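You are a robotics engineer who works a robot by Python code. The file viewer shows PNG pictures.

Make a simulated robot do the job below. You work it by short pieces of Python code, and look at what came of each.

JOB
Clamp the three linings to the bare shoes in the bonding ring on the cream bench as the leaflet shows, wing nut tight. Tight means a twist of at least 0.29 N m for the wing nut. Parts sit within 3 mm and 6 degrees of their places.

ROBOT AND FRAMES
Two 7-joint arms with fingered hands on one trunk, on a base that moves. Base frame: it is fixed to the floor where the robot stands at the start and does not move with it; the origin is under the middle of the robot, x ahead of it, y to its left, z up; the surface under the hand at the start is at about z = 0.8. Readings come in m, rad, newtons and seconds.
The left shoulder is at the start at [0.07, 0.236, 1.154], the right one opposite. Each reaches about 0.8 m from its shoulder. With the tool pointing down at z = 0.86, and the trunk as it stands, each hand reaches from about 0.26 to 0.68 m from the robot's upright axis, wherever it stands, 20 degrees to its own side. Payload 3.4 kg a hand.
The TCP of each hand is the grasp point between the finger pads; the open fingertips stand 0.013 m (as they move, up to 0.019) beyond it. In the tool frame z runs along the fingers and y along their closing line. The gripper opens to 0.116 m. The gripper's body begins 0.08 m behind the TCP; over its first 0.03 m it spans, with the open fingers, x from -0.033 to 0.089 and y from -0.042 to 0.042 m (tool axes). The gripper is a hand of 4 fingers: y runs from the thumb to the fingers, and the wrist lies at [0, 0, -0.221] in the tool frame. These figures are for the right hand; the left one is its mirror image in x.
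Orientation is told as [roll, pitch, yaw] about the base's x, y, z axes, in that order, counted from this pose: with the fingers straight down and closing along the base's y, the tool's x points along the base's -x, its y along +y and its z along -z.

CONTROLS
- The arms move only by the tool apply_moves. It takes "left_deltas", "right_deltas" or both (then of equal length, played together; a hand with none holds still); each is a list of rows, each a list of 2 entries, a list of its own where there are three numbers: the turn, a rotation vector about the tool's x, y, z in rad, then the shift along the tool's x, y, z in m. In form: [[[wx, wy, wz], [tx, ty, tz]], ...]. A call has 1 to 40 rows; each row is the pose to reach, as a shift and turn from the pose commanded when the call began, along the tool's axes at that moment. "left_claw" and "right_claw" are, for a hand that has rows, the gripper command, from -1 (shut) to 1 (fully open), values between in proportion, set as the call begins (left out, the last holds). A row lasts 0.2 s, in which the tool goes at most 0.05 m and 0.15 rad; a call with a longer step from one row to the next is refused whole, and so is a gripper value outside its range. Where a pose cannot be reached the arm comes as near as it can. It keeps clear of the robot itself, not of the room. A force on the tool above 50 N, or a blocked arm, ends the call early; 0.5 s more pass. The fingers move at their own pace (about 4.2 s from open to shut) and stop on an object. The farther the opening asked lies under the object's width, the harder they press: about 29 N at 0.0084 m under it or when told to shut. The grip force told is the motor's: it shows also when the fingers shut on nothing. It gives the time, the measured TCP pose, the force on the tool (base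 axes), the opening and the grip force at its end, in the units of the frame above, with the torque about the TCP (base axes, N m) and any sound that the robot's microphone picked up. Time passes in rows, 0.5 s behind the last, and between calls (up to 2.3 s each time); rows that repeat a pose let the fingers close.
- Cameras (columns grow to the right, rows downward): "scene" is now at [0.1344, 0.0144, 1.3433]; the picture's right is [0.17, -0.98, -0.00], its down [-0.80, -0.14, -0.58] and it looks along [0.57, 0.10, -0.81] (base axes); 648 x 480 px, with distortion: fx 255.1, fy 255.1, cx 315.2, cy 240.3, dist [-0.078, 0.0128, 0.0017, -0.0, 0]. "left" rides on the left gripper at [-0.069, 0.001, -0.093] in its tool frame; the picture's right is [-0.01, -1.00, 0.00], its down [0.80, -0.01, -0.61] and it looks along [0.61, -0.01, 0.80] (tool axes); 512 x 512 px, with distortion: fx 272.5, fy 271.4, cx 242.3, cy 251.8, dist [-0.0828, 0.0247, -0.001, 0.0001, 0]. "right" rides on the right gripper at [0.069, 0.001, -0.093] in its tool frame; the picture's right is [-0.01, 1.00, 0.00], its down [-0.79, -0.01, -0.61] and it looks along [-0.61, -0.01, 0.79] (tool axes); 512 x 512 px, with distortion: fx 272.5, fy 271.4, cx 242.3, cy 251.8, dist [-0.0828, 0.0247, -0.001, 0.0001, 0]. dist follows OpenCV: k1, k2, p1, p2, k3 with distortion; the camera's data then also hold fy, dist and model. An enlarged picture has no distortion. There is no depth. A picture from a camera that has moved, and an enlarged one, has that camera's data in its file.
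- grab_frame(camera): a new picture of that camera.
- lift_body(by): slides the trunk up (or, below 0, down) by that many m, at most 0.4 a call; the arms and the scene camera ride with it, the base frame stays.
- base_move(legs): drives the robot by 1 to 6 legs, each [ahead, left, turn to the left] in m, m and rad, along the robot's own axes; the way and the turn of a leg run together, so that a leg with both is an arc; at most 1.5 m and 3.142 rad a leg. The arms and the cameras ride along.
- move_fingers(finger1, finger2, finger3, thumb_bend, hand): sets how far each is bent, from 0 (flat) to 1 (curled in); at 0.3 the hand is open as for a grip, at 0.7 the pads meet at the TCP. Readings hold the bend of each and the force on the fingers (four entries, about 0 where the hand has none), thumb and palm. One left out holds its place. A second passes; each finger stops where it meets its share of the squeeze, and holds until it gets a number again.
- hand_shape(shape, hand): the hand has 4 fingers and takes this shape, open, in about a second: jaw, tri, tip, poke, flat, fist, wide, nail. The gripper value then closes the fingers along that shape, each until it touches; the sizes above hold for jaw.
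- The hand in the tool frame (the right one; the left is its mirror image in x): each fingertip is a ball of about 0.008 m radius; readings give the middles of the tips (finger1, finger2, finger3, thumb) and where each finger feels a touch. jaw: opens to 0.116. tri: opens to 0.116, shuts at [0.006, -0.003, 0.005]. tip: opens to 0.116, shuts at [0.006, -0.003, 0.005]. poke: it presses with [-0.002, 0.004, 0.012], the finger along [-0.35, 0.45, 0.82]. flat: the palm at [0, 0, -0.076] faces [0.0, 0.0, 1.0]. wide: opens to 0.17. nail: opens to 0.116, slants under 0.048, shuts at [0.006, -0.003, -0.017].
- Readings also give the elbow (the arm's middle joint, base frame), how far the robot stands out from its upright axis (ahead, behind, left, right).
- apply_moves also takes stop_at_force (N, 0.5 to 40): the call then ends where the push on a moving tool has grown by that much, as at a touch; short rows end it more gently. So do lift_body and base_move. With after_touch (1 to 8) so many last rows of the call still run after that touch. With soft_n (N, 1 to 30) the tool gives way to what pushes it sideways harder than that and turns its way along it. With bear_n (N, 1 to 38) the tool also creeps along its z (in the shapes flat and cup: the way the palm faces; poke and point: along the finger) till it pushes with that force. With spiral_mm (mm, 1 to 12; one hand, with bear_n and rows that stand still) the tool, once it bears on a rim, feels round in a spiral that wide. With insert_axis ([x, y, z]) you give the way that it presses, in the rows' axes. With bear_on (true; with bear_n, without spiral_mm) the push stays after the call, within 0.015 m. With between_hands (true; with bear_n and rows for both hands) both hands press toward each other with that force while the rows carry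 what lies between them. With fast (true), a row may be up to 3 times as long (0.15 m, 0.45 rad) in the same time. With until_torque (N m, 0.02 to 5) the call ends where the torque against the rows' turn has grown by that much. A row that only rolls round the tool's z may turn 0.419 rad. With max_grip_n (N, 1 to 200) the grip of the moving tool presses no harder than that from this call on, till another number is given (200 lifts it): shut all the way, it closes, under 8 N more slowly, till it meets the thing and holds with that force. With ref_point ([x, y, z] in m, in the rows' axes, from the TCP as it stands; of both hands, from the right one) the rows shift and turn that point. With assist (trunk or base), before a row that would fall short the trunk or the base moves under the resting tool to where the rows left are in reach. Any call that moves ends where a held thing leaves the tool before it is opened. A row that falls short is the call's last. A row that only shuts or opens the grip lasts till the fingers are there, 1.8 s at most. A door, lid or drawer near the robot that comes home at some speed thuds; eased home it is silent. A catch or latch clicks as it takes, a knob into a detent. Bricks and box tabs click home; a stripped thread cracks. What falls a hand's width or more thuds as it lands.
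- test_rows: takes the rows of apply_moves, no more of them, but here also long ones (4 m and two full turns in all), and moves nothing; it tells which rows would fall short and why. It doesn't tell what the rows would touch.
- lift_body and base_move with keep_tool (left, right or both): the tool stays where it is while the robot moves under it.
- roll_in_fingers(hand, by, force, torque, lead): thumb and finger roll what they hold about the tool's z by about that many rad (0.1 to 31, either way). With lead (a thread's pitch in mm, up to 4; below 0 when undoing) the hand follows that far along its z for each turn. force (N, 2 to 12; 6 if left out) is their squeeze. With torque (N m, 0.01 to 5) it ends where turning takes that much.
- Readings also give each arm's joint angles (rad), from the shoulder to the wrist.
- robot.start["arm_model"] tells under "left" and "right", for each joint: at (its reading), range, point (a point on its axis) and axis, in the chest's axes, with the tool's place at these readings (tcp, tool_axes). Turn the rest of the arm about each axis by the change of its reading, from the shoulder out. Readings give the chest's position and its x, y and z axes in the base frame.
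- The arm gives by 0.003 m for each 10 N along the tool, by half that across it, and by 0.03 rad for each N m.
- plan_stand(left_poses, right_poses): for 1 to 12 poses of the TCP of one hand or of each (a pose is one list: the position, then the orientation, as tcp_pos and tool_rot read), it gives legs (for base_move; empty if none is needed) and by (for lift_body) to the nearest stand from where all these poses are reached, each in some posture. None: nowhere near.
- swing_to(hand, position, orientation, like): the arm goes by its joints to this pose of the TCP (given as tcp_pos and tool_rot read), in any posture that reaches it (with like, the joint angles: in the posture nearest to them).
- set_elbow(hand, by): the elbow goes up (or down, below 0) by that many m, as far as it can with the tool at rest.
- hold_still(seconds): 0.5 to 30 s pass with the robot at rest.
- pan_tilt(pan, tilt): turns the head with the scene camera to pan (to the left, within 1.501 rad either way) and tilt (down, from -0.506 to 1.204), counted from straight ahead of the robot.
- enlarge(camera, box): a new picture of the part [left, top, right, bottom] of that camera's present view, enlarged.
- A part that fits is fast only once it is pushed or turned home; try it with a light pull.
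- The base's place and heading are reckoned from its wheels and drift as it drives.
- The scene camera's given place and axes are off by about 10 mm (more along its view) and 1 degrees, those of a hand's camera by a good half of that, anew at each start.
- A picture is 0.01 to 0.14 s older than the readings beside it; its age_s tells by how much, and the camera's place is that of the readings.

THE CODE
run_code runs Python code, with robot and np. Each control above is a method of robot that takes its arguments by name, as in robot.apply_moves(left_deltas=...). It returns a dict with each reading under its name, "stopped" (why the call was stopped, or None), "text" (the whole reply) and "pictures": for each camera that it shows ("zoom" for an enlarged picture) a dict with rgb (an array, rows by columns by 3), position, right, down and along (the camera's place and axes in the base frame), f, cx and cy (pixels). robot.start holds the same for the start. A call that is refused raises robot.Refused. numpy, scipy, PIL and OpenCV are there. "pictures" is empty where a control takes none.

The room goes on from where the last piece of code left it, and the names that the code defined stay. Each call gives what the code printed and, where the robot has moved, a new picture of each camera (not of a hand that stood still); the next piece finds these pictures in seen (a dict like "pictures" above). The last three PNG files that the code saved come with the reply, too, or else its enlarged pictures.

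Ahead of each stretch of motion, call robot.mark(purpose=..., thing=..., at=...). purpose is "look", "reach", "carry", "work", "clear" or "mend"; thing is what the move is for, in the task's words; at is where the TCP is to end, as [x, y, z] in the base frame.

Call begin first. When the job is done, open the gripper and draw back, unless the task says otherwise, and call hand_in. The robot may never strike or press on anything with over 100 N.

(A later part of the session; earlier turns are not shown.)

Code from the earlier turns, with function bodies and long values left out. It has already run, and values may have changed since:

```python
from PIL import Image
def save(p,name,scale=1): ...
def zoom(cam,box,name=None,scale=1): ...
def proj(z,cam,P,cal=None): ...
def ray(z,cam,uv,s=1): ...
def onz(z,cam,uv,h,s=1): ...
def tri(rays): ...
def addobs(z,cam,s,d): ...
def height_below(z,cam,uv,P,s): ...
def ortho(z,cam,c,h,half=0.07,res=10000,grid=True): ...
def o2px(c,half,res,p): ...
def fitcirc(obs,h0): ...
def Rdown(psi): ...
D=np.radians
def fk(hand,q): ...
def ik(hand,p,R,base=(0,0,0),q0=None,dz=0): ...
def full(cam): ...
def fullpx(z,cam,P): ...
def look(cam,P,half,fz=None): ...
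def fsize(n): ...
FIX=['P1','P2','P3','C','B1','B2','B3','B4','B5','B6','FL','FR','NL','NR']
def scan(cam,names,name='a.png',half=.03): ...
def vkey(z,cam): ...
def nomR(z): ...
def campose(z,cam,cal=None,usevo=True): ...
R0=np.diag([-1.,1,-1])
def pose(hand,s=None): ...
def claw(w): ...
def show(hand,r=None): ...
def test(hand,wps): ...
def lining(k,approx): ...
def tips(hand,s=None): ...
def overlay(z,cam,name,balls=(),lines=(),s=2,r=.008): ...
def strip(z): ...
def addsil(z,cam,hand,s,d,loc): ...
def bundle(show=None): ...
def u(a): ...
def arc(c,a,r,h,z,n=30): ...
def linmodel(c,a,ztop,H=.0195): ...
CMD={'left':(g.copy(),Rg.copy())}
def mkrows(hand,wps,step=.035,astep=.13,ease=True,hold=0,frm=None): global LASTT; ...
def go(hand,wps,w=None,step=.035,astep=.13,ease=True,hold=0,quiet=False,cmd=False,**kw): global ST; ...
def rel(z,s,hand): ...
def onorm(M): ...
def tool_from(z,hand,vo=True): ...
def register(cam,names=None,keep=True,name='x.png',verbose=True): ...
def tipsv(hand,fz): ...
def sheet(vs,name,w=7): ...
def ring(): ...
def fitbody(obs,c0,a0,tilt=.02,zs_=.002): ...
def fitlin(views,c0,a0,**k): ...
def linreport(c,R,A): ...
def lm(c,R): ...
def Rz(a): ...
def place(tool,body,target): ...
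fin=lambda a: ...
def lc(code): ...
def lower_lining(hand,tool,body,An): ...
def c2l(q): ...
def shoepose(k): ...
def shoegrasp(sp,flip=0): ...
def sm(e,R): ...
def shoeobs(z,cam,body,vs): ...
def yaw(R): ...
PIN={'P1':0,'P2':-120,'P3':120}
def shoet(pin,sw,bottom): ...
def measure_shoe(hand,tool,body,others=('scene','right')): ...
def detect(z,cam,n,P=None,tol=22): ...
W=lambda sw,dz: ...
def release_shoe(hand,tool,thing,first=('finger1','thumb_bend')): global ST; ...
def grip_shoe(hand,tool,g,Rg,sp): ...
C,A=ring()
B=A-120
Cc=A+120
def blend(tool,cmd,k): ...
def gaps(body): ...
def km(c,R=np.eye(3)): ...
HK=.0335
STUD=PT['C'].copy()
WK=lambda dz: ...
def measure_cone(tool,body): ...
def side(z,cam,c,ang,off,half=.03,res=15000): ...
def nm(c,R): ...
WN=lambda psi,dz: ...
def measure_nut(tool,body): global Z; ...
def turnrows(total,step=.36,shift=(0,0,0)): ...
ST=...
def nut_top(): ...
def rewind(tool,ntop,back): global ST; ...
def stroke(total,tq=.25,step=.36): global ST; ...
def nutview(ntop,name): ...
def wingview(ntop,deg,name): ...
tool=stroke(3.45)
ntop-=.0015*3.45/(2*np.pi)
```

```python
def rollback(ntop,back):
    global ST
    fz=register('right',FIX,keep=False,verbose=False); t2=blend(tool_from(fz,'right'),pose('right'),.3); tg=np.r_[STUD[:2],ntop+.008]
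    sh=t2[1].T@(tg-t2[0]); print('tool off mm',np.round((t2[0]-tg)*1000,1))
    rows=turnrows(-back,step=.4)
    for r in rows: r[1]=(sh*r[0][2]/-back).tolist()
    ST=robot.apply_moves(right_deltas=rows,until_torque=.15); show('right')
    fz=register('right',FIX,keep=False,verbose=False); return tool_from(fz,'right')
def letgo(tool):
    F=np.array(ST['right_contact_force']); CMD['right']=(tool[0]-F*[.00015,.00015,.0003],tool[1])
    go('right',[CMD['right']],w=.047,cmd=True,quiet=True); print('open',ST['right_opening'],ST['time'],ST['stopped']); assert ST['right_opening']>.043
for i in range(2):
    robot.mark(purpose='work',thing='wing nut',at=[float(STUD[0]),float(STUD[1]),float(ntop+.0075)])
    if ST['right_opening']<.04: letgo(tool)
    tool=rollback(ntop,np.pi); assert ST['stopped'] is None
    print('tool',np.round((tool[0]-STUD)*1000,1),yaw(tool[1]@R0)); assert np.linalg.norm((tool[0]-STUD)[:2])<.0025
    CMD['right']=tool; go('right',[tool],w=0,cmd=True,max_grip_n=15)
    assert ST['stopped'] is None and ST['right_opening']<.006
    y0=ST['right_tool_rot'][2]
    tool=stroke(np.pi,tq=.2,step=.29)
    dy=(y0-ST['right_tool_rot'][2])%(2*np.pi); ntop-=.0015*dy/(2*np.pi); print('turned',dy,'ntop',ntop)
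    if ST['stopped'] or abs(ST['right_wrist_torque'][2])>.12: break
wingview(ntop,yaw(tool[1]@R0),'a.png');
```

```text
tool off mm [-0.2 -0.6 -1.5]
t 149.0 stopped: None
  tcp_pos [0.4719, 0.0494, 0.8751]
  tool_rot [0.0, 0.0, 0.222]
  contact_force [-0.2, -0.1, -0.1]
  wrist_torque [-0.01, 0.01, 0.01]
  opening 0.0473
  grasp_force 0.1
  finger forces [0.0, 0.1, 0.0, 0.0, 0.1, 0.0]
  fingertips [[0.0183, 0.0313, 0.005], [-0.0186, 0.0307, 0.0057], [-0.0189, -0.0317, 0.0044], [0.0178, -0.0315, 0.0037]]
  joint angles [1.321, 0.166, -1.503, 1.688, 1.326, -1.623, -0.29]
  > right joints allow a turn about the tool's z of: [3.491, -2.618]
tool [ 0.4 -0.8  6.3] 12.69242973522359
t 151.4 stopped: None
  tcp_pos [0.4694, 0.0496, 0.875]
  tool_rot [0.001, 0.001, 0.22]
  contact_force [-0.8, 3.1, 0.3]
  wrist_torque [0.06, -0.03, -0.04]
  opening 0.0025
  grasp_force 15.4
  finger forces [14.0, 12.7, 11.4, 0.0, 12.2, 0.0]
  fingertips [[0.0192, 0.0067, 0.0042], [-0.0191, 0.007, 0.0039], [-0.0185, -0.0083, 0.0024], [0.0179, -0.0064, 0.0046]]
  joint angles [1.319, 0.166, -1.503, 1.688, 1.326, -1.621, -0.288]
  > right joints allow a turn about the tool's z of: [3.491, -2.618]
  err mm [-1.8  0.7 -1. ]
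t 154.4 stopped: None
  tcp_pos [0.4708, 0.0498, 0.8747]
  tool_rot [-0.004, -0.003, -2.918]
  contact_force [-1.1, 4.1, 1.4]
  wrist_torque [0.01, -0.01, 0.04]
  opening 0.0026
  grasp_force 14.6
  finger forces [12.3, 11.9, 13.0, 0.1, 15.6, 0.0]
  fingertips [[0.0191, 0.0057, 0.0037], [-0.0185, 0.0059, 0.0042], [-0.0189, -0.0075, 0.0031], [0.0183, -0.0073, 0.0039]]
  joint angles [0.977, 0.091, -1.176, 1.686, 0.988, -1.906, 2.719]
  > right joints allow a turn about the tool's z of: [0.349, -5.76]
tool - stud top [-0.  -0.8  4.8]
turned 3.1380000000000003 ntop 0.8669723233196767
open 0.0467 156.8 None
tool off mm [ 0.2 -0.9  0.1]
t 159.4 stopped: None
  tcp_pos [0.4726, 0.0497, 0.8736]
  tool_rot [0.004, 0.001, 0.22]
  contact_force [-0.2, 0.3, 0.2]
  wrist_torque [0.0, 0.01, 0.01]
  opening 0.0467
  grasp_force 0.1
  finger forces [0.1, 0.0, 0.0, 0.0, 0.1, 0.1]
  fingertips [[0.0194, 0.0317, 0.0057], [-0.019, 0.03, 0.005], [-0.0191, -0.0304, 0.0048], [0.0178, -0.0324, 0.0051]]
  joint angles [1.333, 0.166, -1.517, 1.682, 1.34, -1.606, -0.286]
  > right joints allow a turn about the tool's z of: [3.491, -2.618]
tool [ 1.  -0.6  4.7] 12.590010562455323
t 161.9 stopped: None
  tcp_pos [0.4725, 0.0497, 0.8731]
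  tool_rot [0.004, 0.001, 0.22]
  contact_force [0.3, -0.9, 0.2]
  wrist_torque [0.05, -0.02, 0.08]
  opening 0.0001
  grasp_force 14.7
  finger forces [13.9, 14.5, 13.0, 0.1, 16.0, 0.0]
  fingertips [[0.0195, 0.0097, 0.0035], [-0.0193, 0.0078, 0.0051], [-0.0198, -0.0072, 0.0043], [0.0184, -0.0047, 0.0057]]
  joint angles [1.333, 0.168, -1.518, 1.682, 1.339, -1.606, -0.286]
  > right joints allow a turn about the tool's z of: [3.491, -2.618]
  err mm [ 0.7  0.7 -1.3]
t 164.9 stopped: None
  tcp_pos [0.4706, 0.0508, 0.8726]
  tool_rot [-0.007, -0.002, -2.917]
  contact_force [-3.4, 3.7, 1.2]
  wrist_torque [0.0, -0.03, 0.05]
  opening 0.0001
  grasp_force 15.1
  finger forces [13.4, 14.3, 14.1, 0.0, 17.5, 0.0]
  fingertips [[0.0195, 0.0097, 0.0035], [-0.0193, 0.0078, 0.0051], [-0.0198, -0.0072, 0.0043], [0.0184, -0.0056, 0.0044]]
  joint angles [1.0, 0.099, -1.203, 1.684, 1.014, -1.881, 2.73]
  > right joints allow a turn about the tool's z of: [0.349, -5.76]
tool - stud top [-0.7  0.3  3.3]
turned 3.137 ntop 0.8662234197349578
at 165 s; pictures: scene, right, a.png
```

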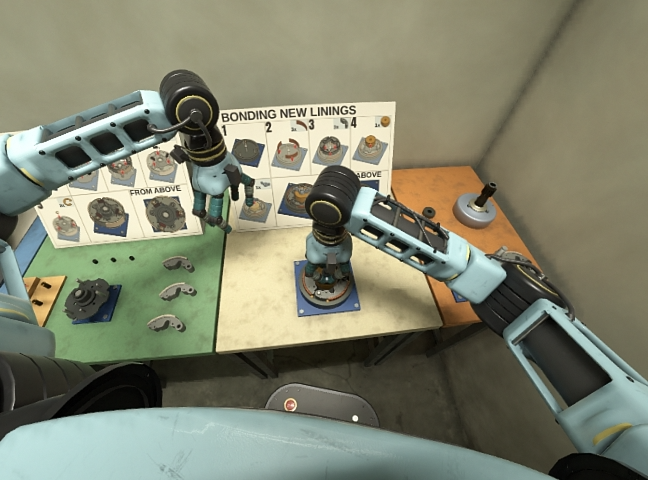

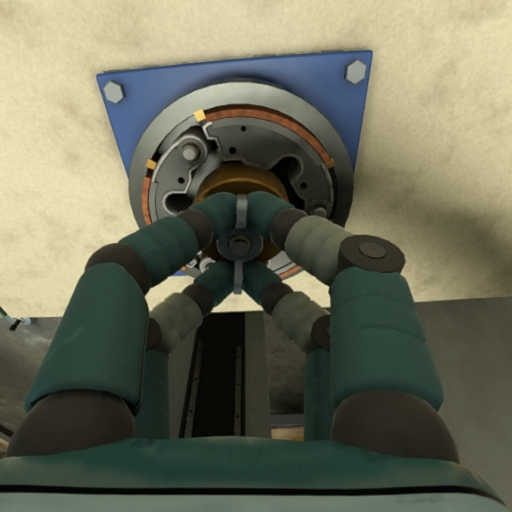

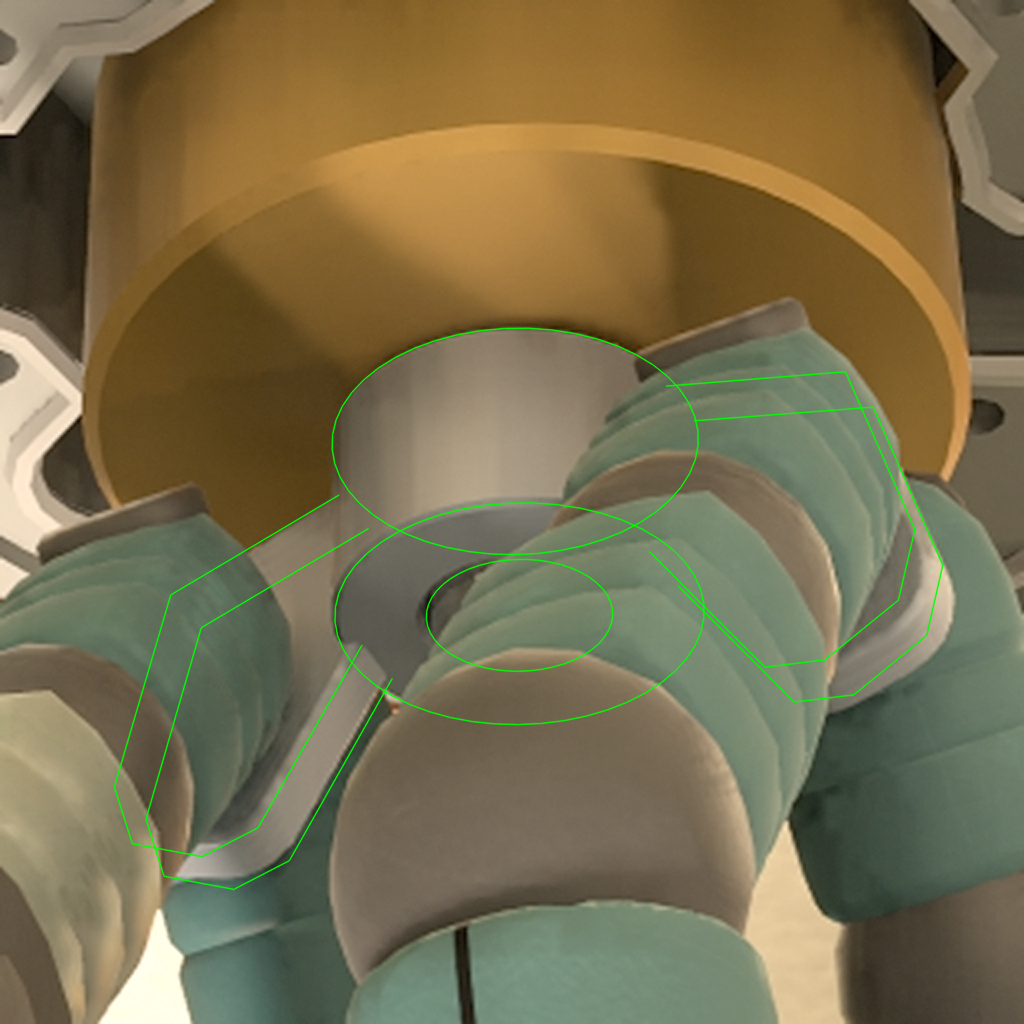

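```python
robot.mark(purpose='work',thing='wing nut',at=[float(STUD[0]),float(STUD[1]),float(ntop+.0075)])
letgo(tool)
tool=rollback(ntop,np.pi-.03); assert ST['stopped'] is None
print('tool',np.round((tool[0]-STUD)*1000,1),yaw(tool[1]@R0)); assert np.linalg.norm((tool[0]-STUD)[:2])<.0025
CMD['right']=tool; go('right',[tool],w=0,cmd=True,max_grip_n=16)
assert ST['stopped'] is None and ST['right_opening']<.006
y0=ST['right_tool_rot'][2]
tool=stroke(np.pi+.1,tq=.2,step=.14)
dy=(y0-ST['right_tool_rot'][2])%(2*np.pi); ntop-=.0015*dy/(2*np.pi); print('turned',dy,'ntop',ntop)
wingview(ntop,yaw(tool[1]@R0),'a.png');
```

```text
open 0.0471 167.4 None
tool off mm [-0.4  0.2 -1. ]
t 169.8 stopped: None
  tcp_pos [0.4707, 0.0497, 0.8727]
  tool_rot [0.004, -0.001, 0.197]
  contact_force [-0.2, 0.6, 0.0]
  wrist_torque [-0.02, -0.01, 0.0]
  opening 0.0472
  grasp_force 0.0
  finger forces [0.0, 0.0, 0.0, 0.1, 0.1, 0.1]
  fingertips [[0.0188, 0.0311, 0.0054], [-0.019, 0.0306, 0.0055], [-0.0187, -0.0314, 0.0043], [0.0182, -0.0318, 0.0048]]
  joint angles [1.316, 0.166, -1.501, 1.686, 1.319, -1.621, -0.264]
  > right joints allow a turn about the tool's z of: [3.491, -2.618]
tool [ 0.7 -0.2  4. ] 11.149747113151054
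t 172.3 stopped: None
  tcp_pos [0.4713, 0.0502, 0.8727]
  tool_rot [0.003, -0.001, 0.193]
  contact_force [-0.2, 1.9, 1.2]
  wrist_torque [0.05, 0.0, 0.03]
  opening 0.0009
  grasp_force 15.9
  finger forces [14.5, 14.0, 12.0, 0.1, 15.2, 0.1]
  fingertips [[0.0187, 0.0078, 0.0058], [-0.0191, 0.0059, 0.0047], [-0.0191, -0.0086, 0.0034], [0.0183, -0.006, 0.004]]
  joint angles [1.314, 0.166, -1.501, 1.686, 1.319, -1.62, -0.26]
  > right joints allow a turn about the tool's z of: [3.491, -2.618]
  err mm [-0.2  0.7 -1. ]
t 178.0 stopped: None
  tcp_pos [0.4702, 0.0493, 0.8718]
  tool_rot [0.0, -0.003, -3.048]
  contact_force [-2.5, 0.6, 1.5]
  wrist_torque [-0.01, 0.02, 0.05]
  opening 0.0015
  grasp_force 16.3
  finger forces [15.0, 14.3, 13.3, 0.0, 17.2, 0.0]
  fingertips [[0.019, 0.007, 0.0038], [-0.0191, 0.0059, 0.0047], [-0.0191, -0.0086, 0.0034], [0.0182, -0.0075, 0.0033]]
  joint angles [0.948, 0.073, -1.154, 1.681, 0.949, -1.929, 2.833]
  > right joints allow a turn about the tool's z of: [0.175, -5.934]
tool - stud top [-0.5 -0.6  2.3]
turned 3.241 ntop 0.8654496879791165
at 178 s; pictures: scene, right, a.png
```

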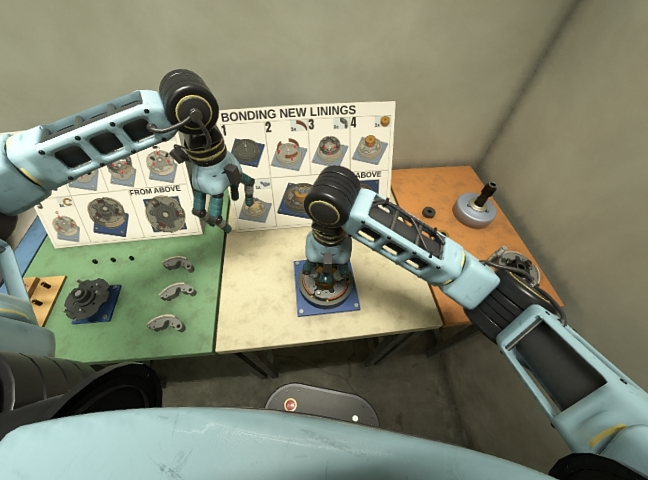

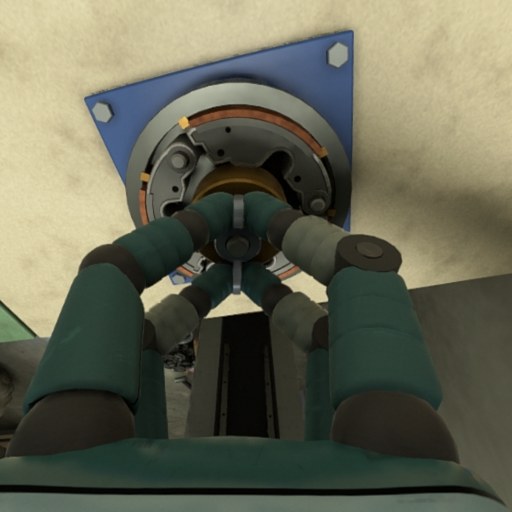

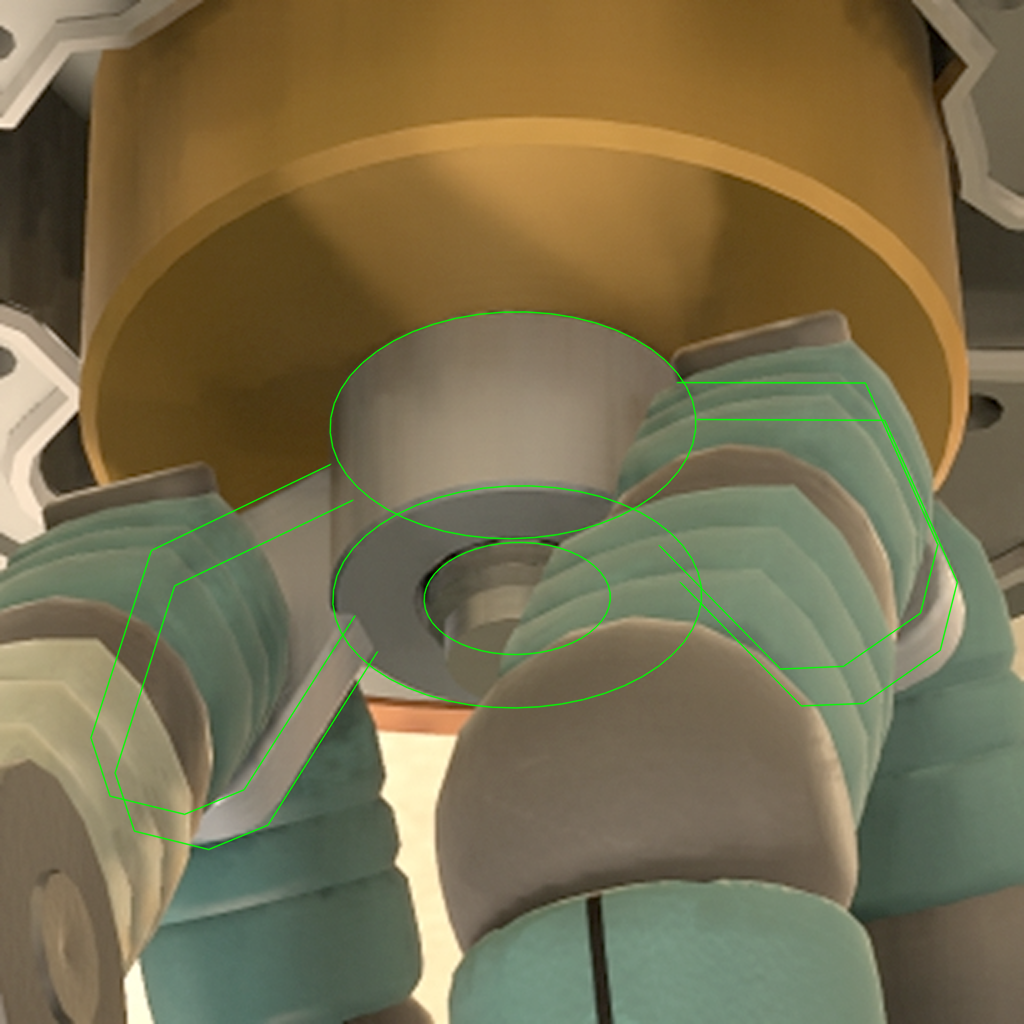

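```python
robot.mark(purpose='work',thing='wing nut',at=[float(STUD[0]),float(STUD[1]),float(ntop+.0075)])
letgo(tool)
tool=rollback(ntop,np.pi); assert ST['stopped'] is None
print('tool',np.round((tool[0]-STUD)*1000,1),yaw(tool[1]@R0)); assert np.linalg.norm((tool[0]-STUD)[:2])<.0025
CMD['right']=tool; go('right',[tool],w=0,cmd=True,max_grip_n=20)
assert ST['stopped'] is None and ST['right_opening']<.006
y0=ST['right_tool_rot'][2]
tool=stroke(np.pi,tq=.3,step=.11)
dy=(y0-ST['right_tool_rot'][2])%(2*np.pi); ntop-=.0015*dy/(2*np.pi); print('turned',dy,'ntop',ntop)
wingview(ntop,yaw(tool[1]@R0),'a.png');
```

```text
open 0.0468 179.2 None
tool off mm [ 0.  -1.2 -2.6]
t 181.6 stopped: None
  tcp_pos [0.4713, 0.0506, 0.875]
  tool_rot [0.0, 0.001, 0.099]
  contact_force [0.0, -0.5, -0.5]
  wrist_torque [0.01, -0.03, -0.03]
  opening 0.0468
  grasp_force 0.0
  finger forces [0.1, 0.0, 0.0, 0.0, 0.0, 0.1]
  fingertips [[0.0187, 0.0301, 0.0048], [-0.0188, 0.032, 0.0045], [-0.02, -0.0322, 0.0037], [0.0176, -0.0313, 0.0051]]
  joint angles [1.318, 0.162, -1.503, 1.682, 1.323, -1.621, -0.166]
  > right joints allow a turn about the tool's z of: [3.316, -2.793]
tool [0.5 0.4 5.1] 5.5105570136634405
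t 184.1 stopped: None
  tcp_pos [0.4706, 0.0505, 0.8724]
  tool_rot [0.001, 0.002, 0.095]
  contact_force [-0.8, 0.1, 0.2]
  wrist_torque [0.02, -0.04, 0.0]
  opening 0.0004
  grasp_force 19.7
  finger forces [18.7, 16.3, 15.6, 0.0, 19.0, 0.1]
  fingertips [[0.0189, 0.0079, 0.0054], [-0.0195, 0.0061, 0.004], [-0.0189, -0.0081, 0.0037], [0.0183, -0.0062, 0.0042]]
  joint angles [1.316, 0.162, -1.503, 1.682, 1.323, -1.621, -0.162]
  > right joints allow a turn about the tool's z of: [3.316, -2.793]
  err mm [-0.7  0.5 -2.4]
t 187.7 stopped: stopped in row 14 (right hand): the torque grew by the amount asked; the commanded pose is now the measured one
  tcp_pos [0.4705, 0.0502, 0.8719]
  tool_rot [-0.004, -0.001, -1.199]
  contact_force [-0.3, -3.1, 2.4]
  wrist_torque [-0.02, -0.04, 0.04]
  opening 0.0005
  grasp_force 19.8
  finger forces [19.6, 17.4, 16.2, 0.0, 21.6, 0.1]
  fingertips [[0.0191, 0.007, 0.0042], [-0.0195, 0.0061, 0.004], [-0.0193, -0.0069, 0.0038], [0.0183, -0.0073, 0.0038]]
  joint angles [1.199, 0.143, -1.393, 1.676, 1.213, -1.726, 1.098]
  > right joints allow a turn about the tool's z of: [2.094, -4.014]
  > stopped in row 14 (right hand): the torque grew by the amount asked; the commanded pose is now the measured one
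tool - stud top [ 0.5 -0.1  4. ]
turned 1.294 ntop 0.8651407682345751
at 188 s; pictures: scene, right, a.png
```

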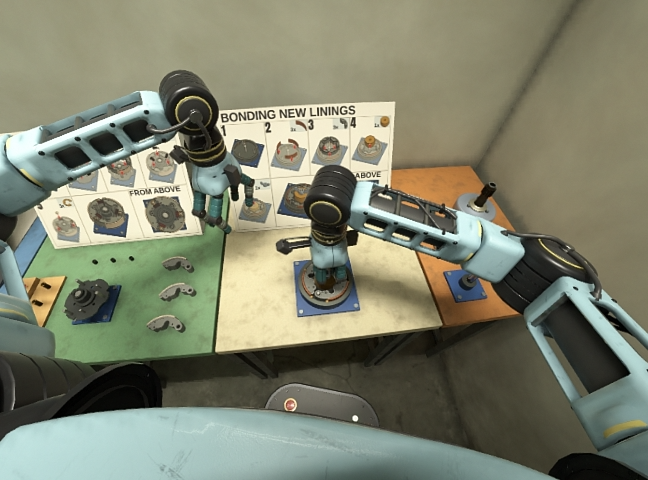

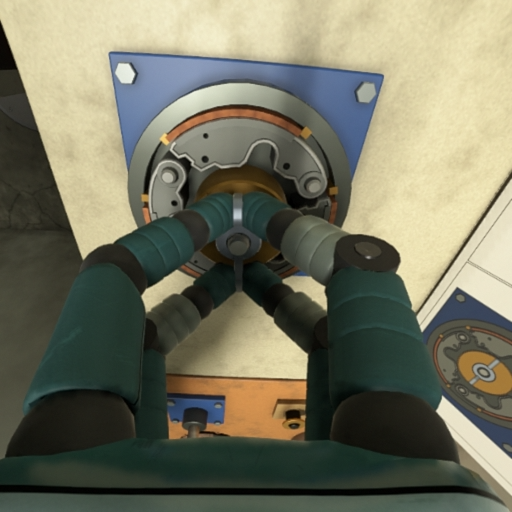

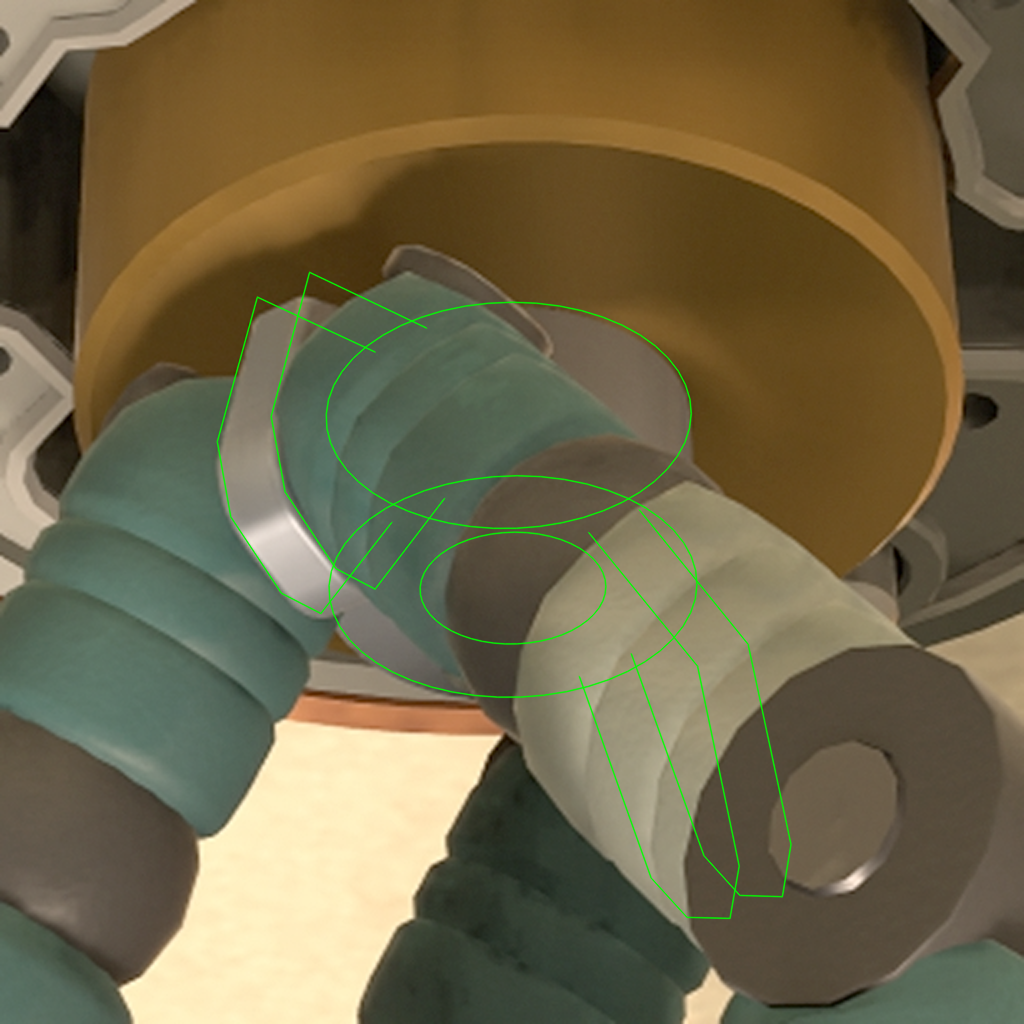

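```python
robot.mark(purpose='work',thing='wing nut',at=[float(v) for v in ST['right_tcp_pos']])
y0=ST['right_tool_rot'][2]
rows=[[[0,0,.025*(i+1)],[0,0,0]] for i in range(10)]
ST=robot.apply_moves(right_deltas=rows,until_torque=.4); show('right'); print('turned',y0-ST['right_tool_rot'][2])
tool=tool_from(register('right',FIX,keep=False,verbose=False),'right')
wingview(ntop,yaw(tool[1]@R0),'a.png');
```

```text
t 191.5 stopped: stopped in row 8 (right hand): the torque grew by the amount asked; the commanded pose is now the measured one
  tcp_pos [0.4705, 0.0502, 0.872]
  tool_rot [-0.004, -0.002, -1.355]
  contact_force [-0.2, -4.0, -0.6]
  wrist_torque [0.02, 0.01, 0.32]
  opening 0.0006
  grasp_force 19.8
  finger forces [15.9, 20.5, 12.3, 0.1, 24.3, 0.1]
  fingertips [[0.0195, 0.0061, 0.0037], [-0.0192, 0.0066, 0.0043], [-0.0193, -0.0069, 0.0038], [0.0182, -0.0088, 0.0047]]
  joint angles [1.183, 0.14, -1.377, 1.676, 1.197, -1.742, 1.25]
  > right joints allow a turn about the tool's z of: [1.92, -4.189]
  > stopped in row 8 (right hand): the torque grew by the amount asked; the commanded pose is now the measured one
turned 0.15599999999999992
at 192 s; pictures: scene, right, a.png
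```

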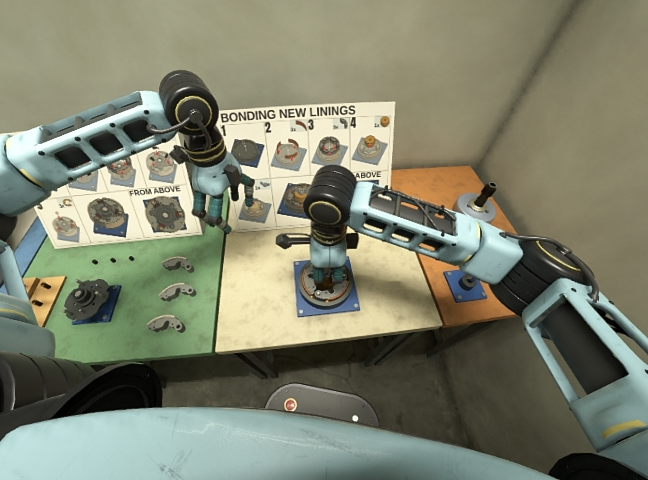

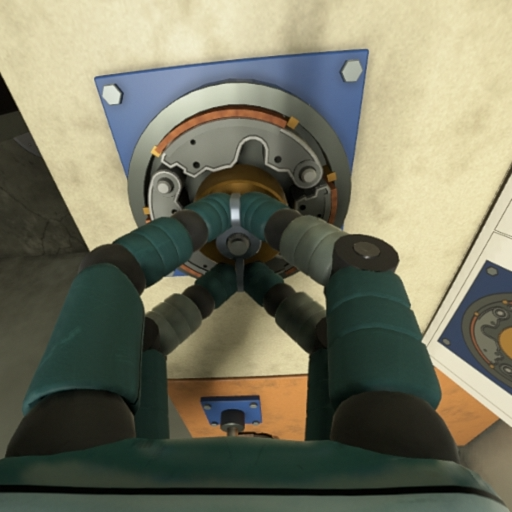

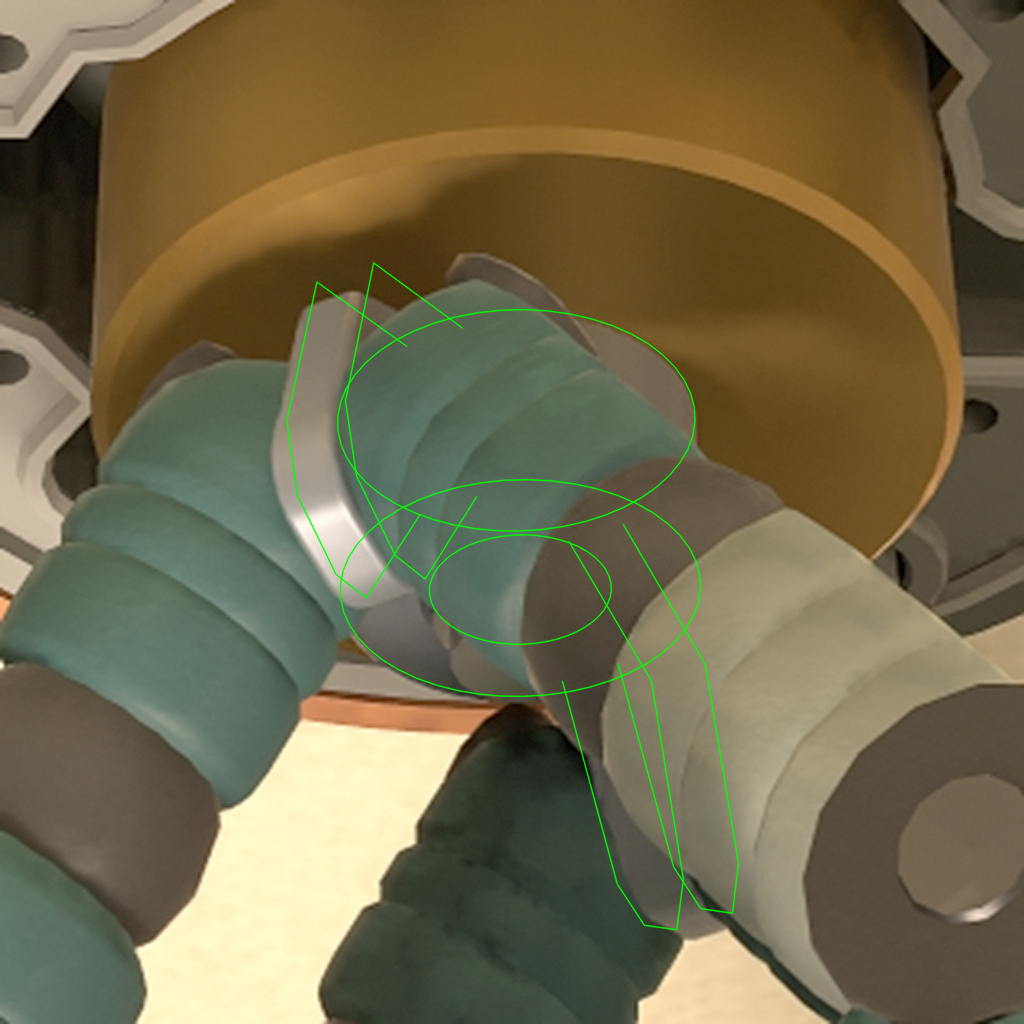

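```python
end=np.array([.44,-.07,1.0])
robot.mark(purpose='clear',thing='wing nut',at=end.tolist())
CMD['right']=pose('right')
go('right',[CMD['right']],w=.04,cmd=True,quiet=True); print(ST['right_opening'],ST['stopped']); assert ST['right_opening']>.03
p,R=CMD['right']
go('right',[(p+[0,0,.05],R),(end,Rdown(D(-60)))],cmd=True)
print(ST['right_elbow'])
```

```text
0.0406 None
t 194.9 stopped: None
  tcp_pos [0.4404, -0.0695, 0.9996]
  tool_rot [0.002, -0.004, -1.053]
  contact_force [-0.3, 0.1, 0.1]
  wrist_torque [-0.02, -0.04, -0.01]
  opening 0.0407
  grasp_force 0.0
  finger forces [0.0, 0.1, 0.0, 0.1, 0.0, 0.1]
  fingertips [[0.0188, 0.0281, 0.005], [-0.0188, 0.0275, 0.0039], [-0.0184, -0.0278, 0.0027], [0.0177, -0.0277, 0.0053]]
  joint angles [1.553, 0.586, -1.323, 2.112, 1.676, -1.784, 1.018]
  > right joints allow a turn about the tool's z of: [1.92, -4.014]
  err mm [ 0.4  0.5 -0.4]
[0.3988, -0.3646, 1.1558]
at 195 s; pictures: scene, right
```

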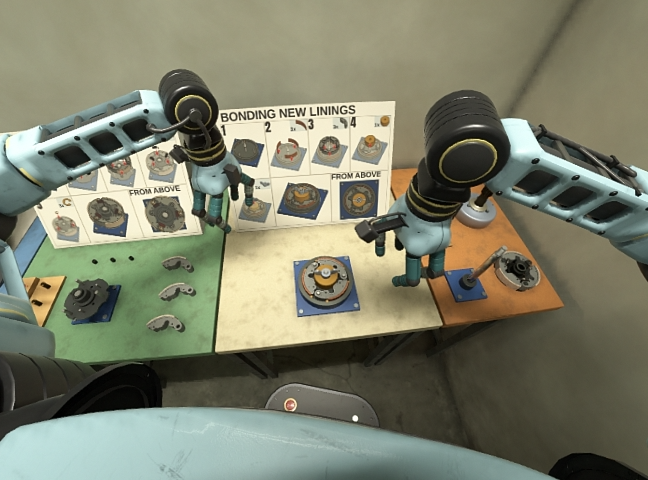

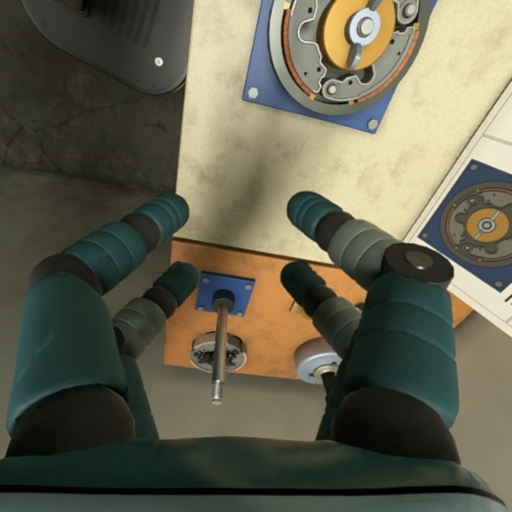

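```python
z=zoom('scene',[218,90,402,240]); save(z,'leaf.png',2)
z=look('scene',C+[0,0,.015],.075); save(z,'ring.png',2)
register('left',keep=False)
z=look('left',C+[0,0,.015],.075); z['rgb']=(255*(z['rgb']/255)**.8).astype(np.uint8)
L=[]
for t in (A,B,Cc): L+=list(fin(t))
for pin in PIN: L+=list(sm(*shoet(pin,0,C[2])))
L+=list(km(C+[0,0,HK]))
a=overlay(z,'left',None,lines=L); b=overlay(z,'left',None)
Image.fromarray(np.hstack([b,a])).save('ov.png')
```

```text
left registered on ['B1', 'B6', 'FL', 'FR', 'NL'] of 5 offset [ 0.6 -0.   0.7 -0.2  0.8  0.7] rms 0.3
at 195 s; pictures: leaf.png, ring.png
```

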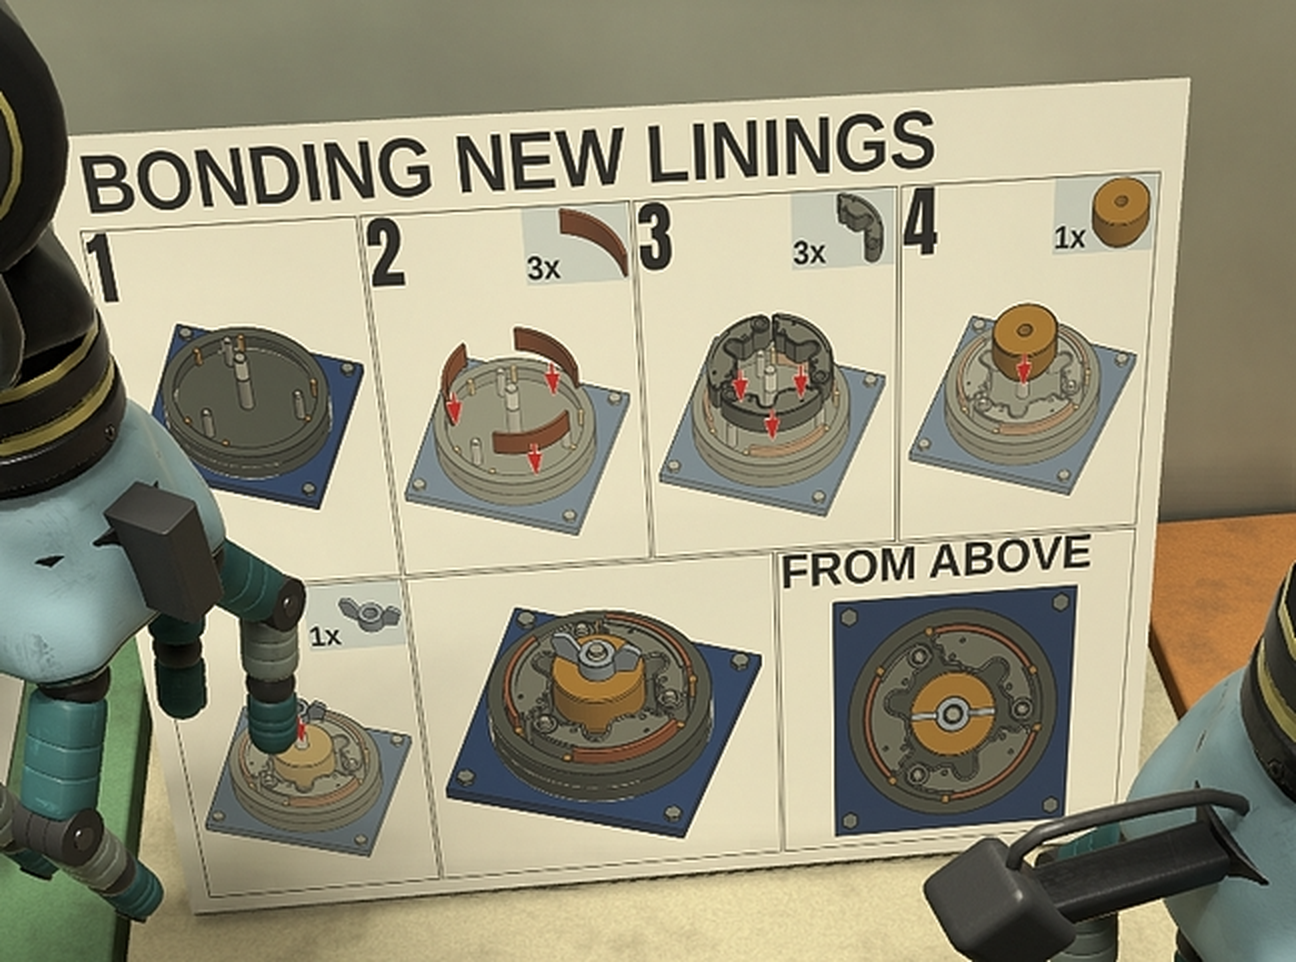

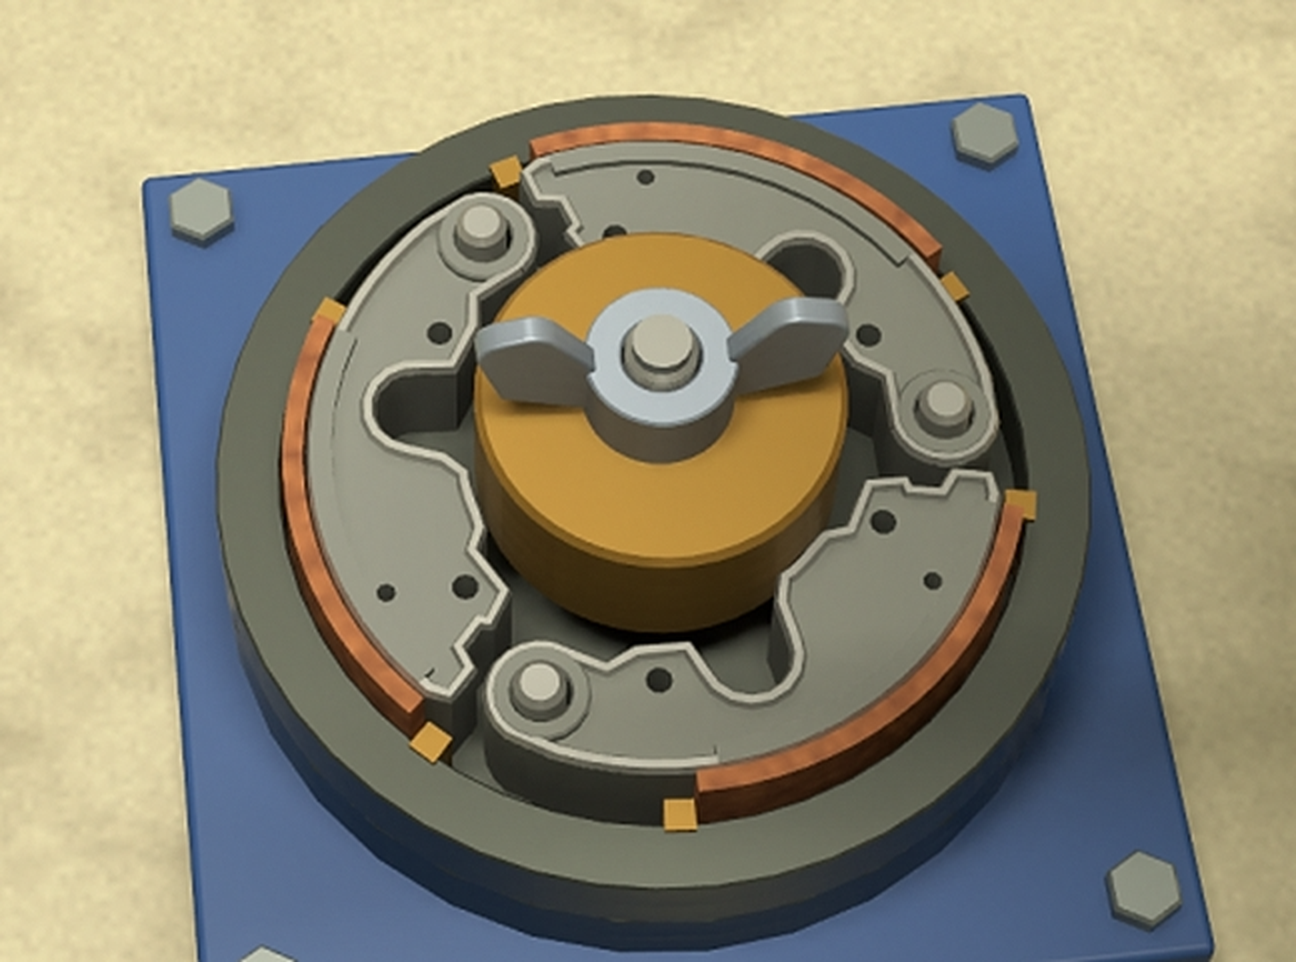

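```python
Image.fromarray(a).save('ov1.png')
wingview(ntop,-75,'nut.png');
```

```text
at 195 s; pictures: ov1.png, nut.png
```

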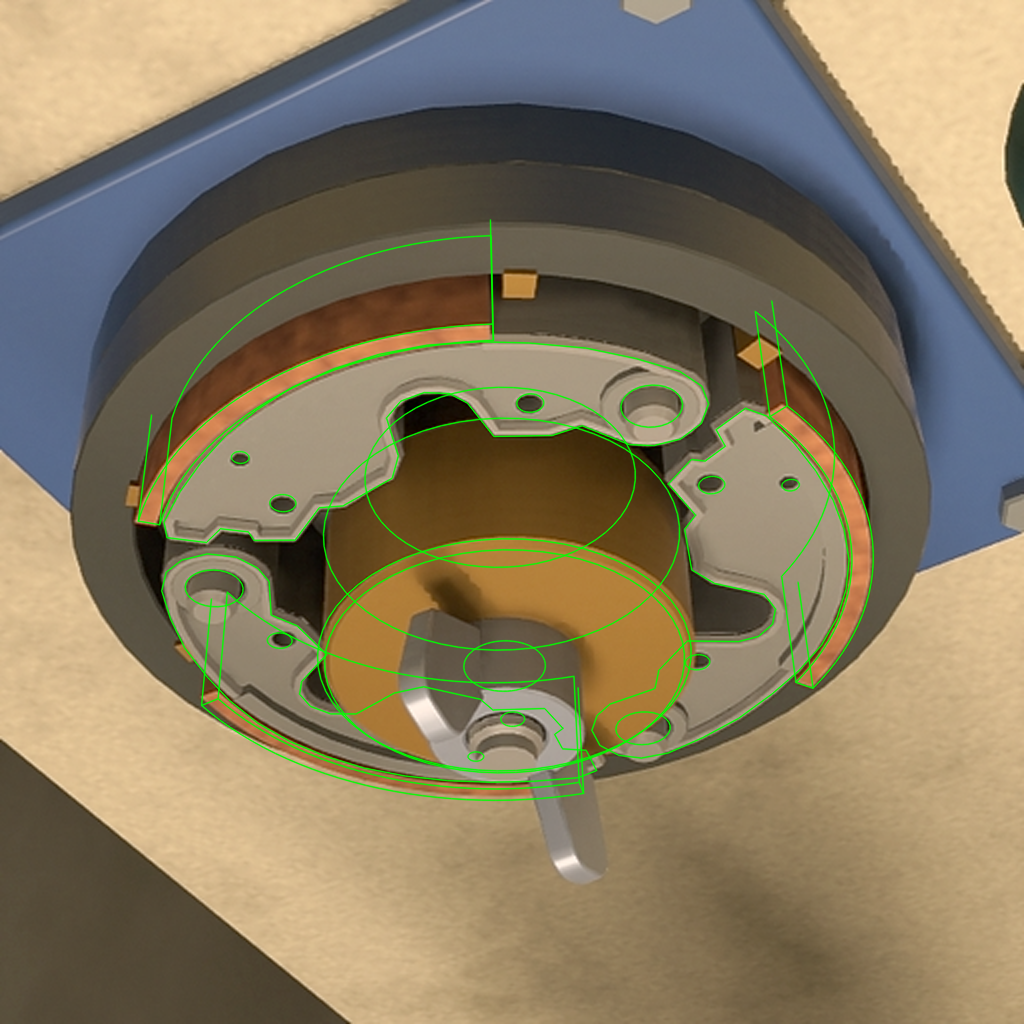

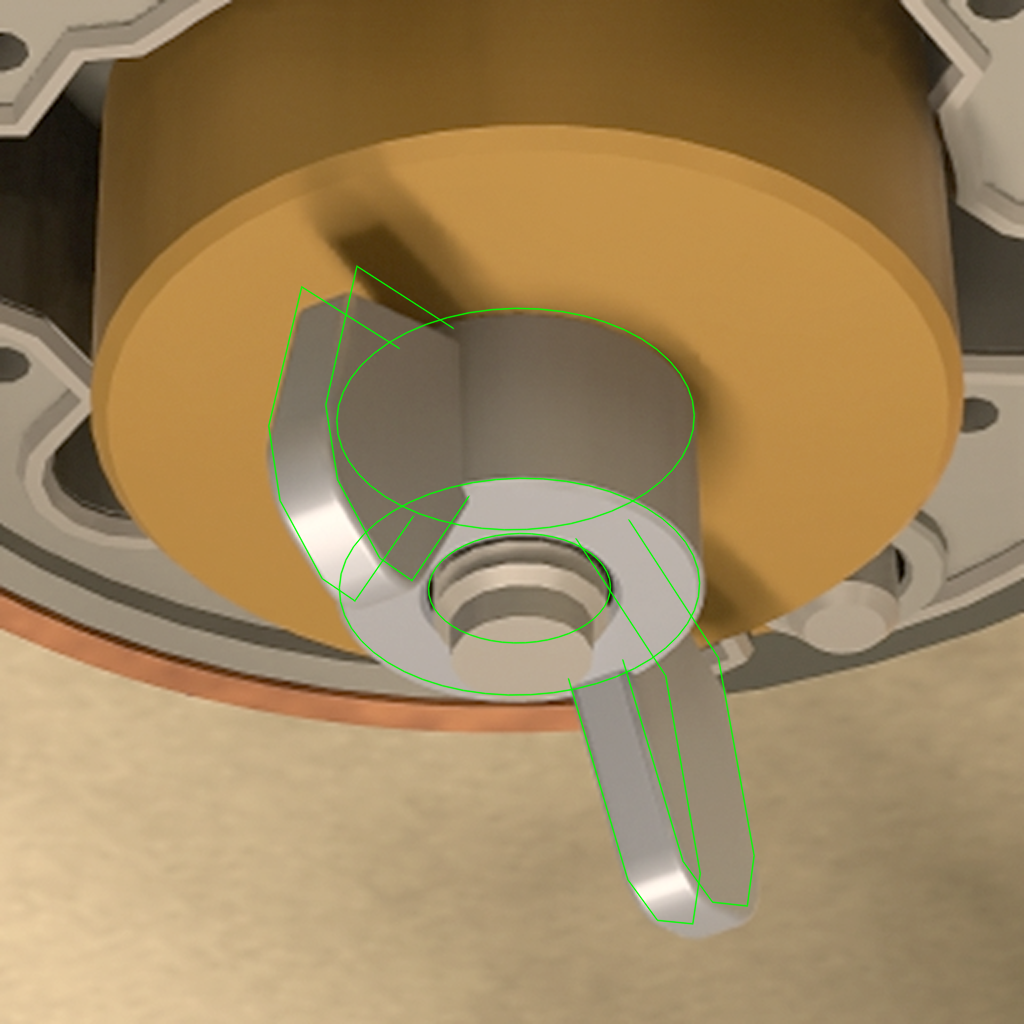

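Request:
hand_in()

```text
Handed in.
```

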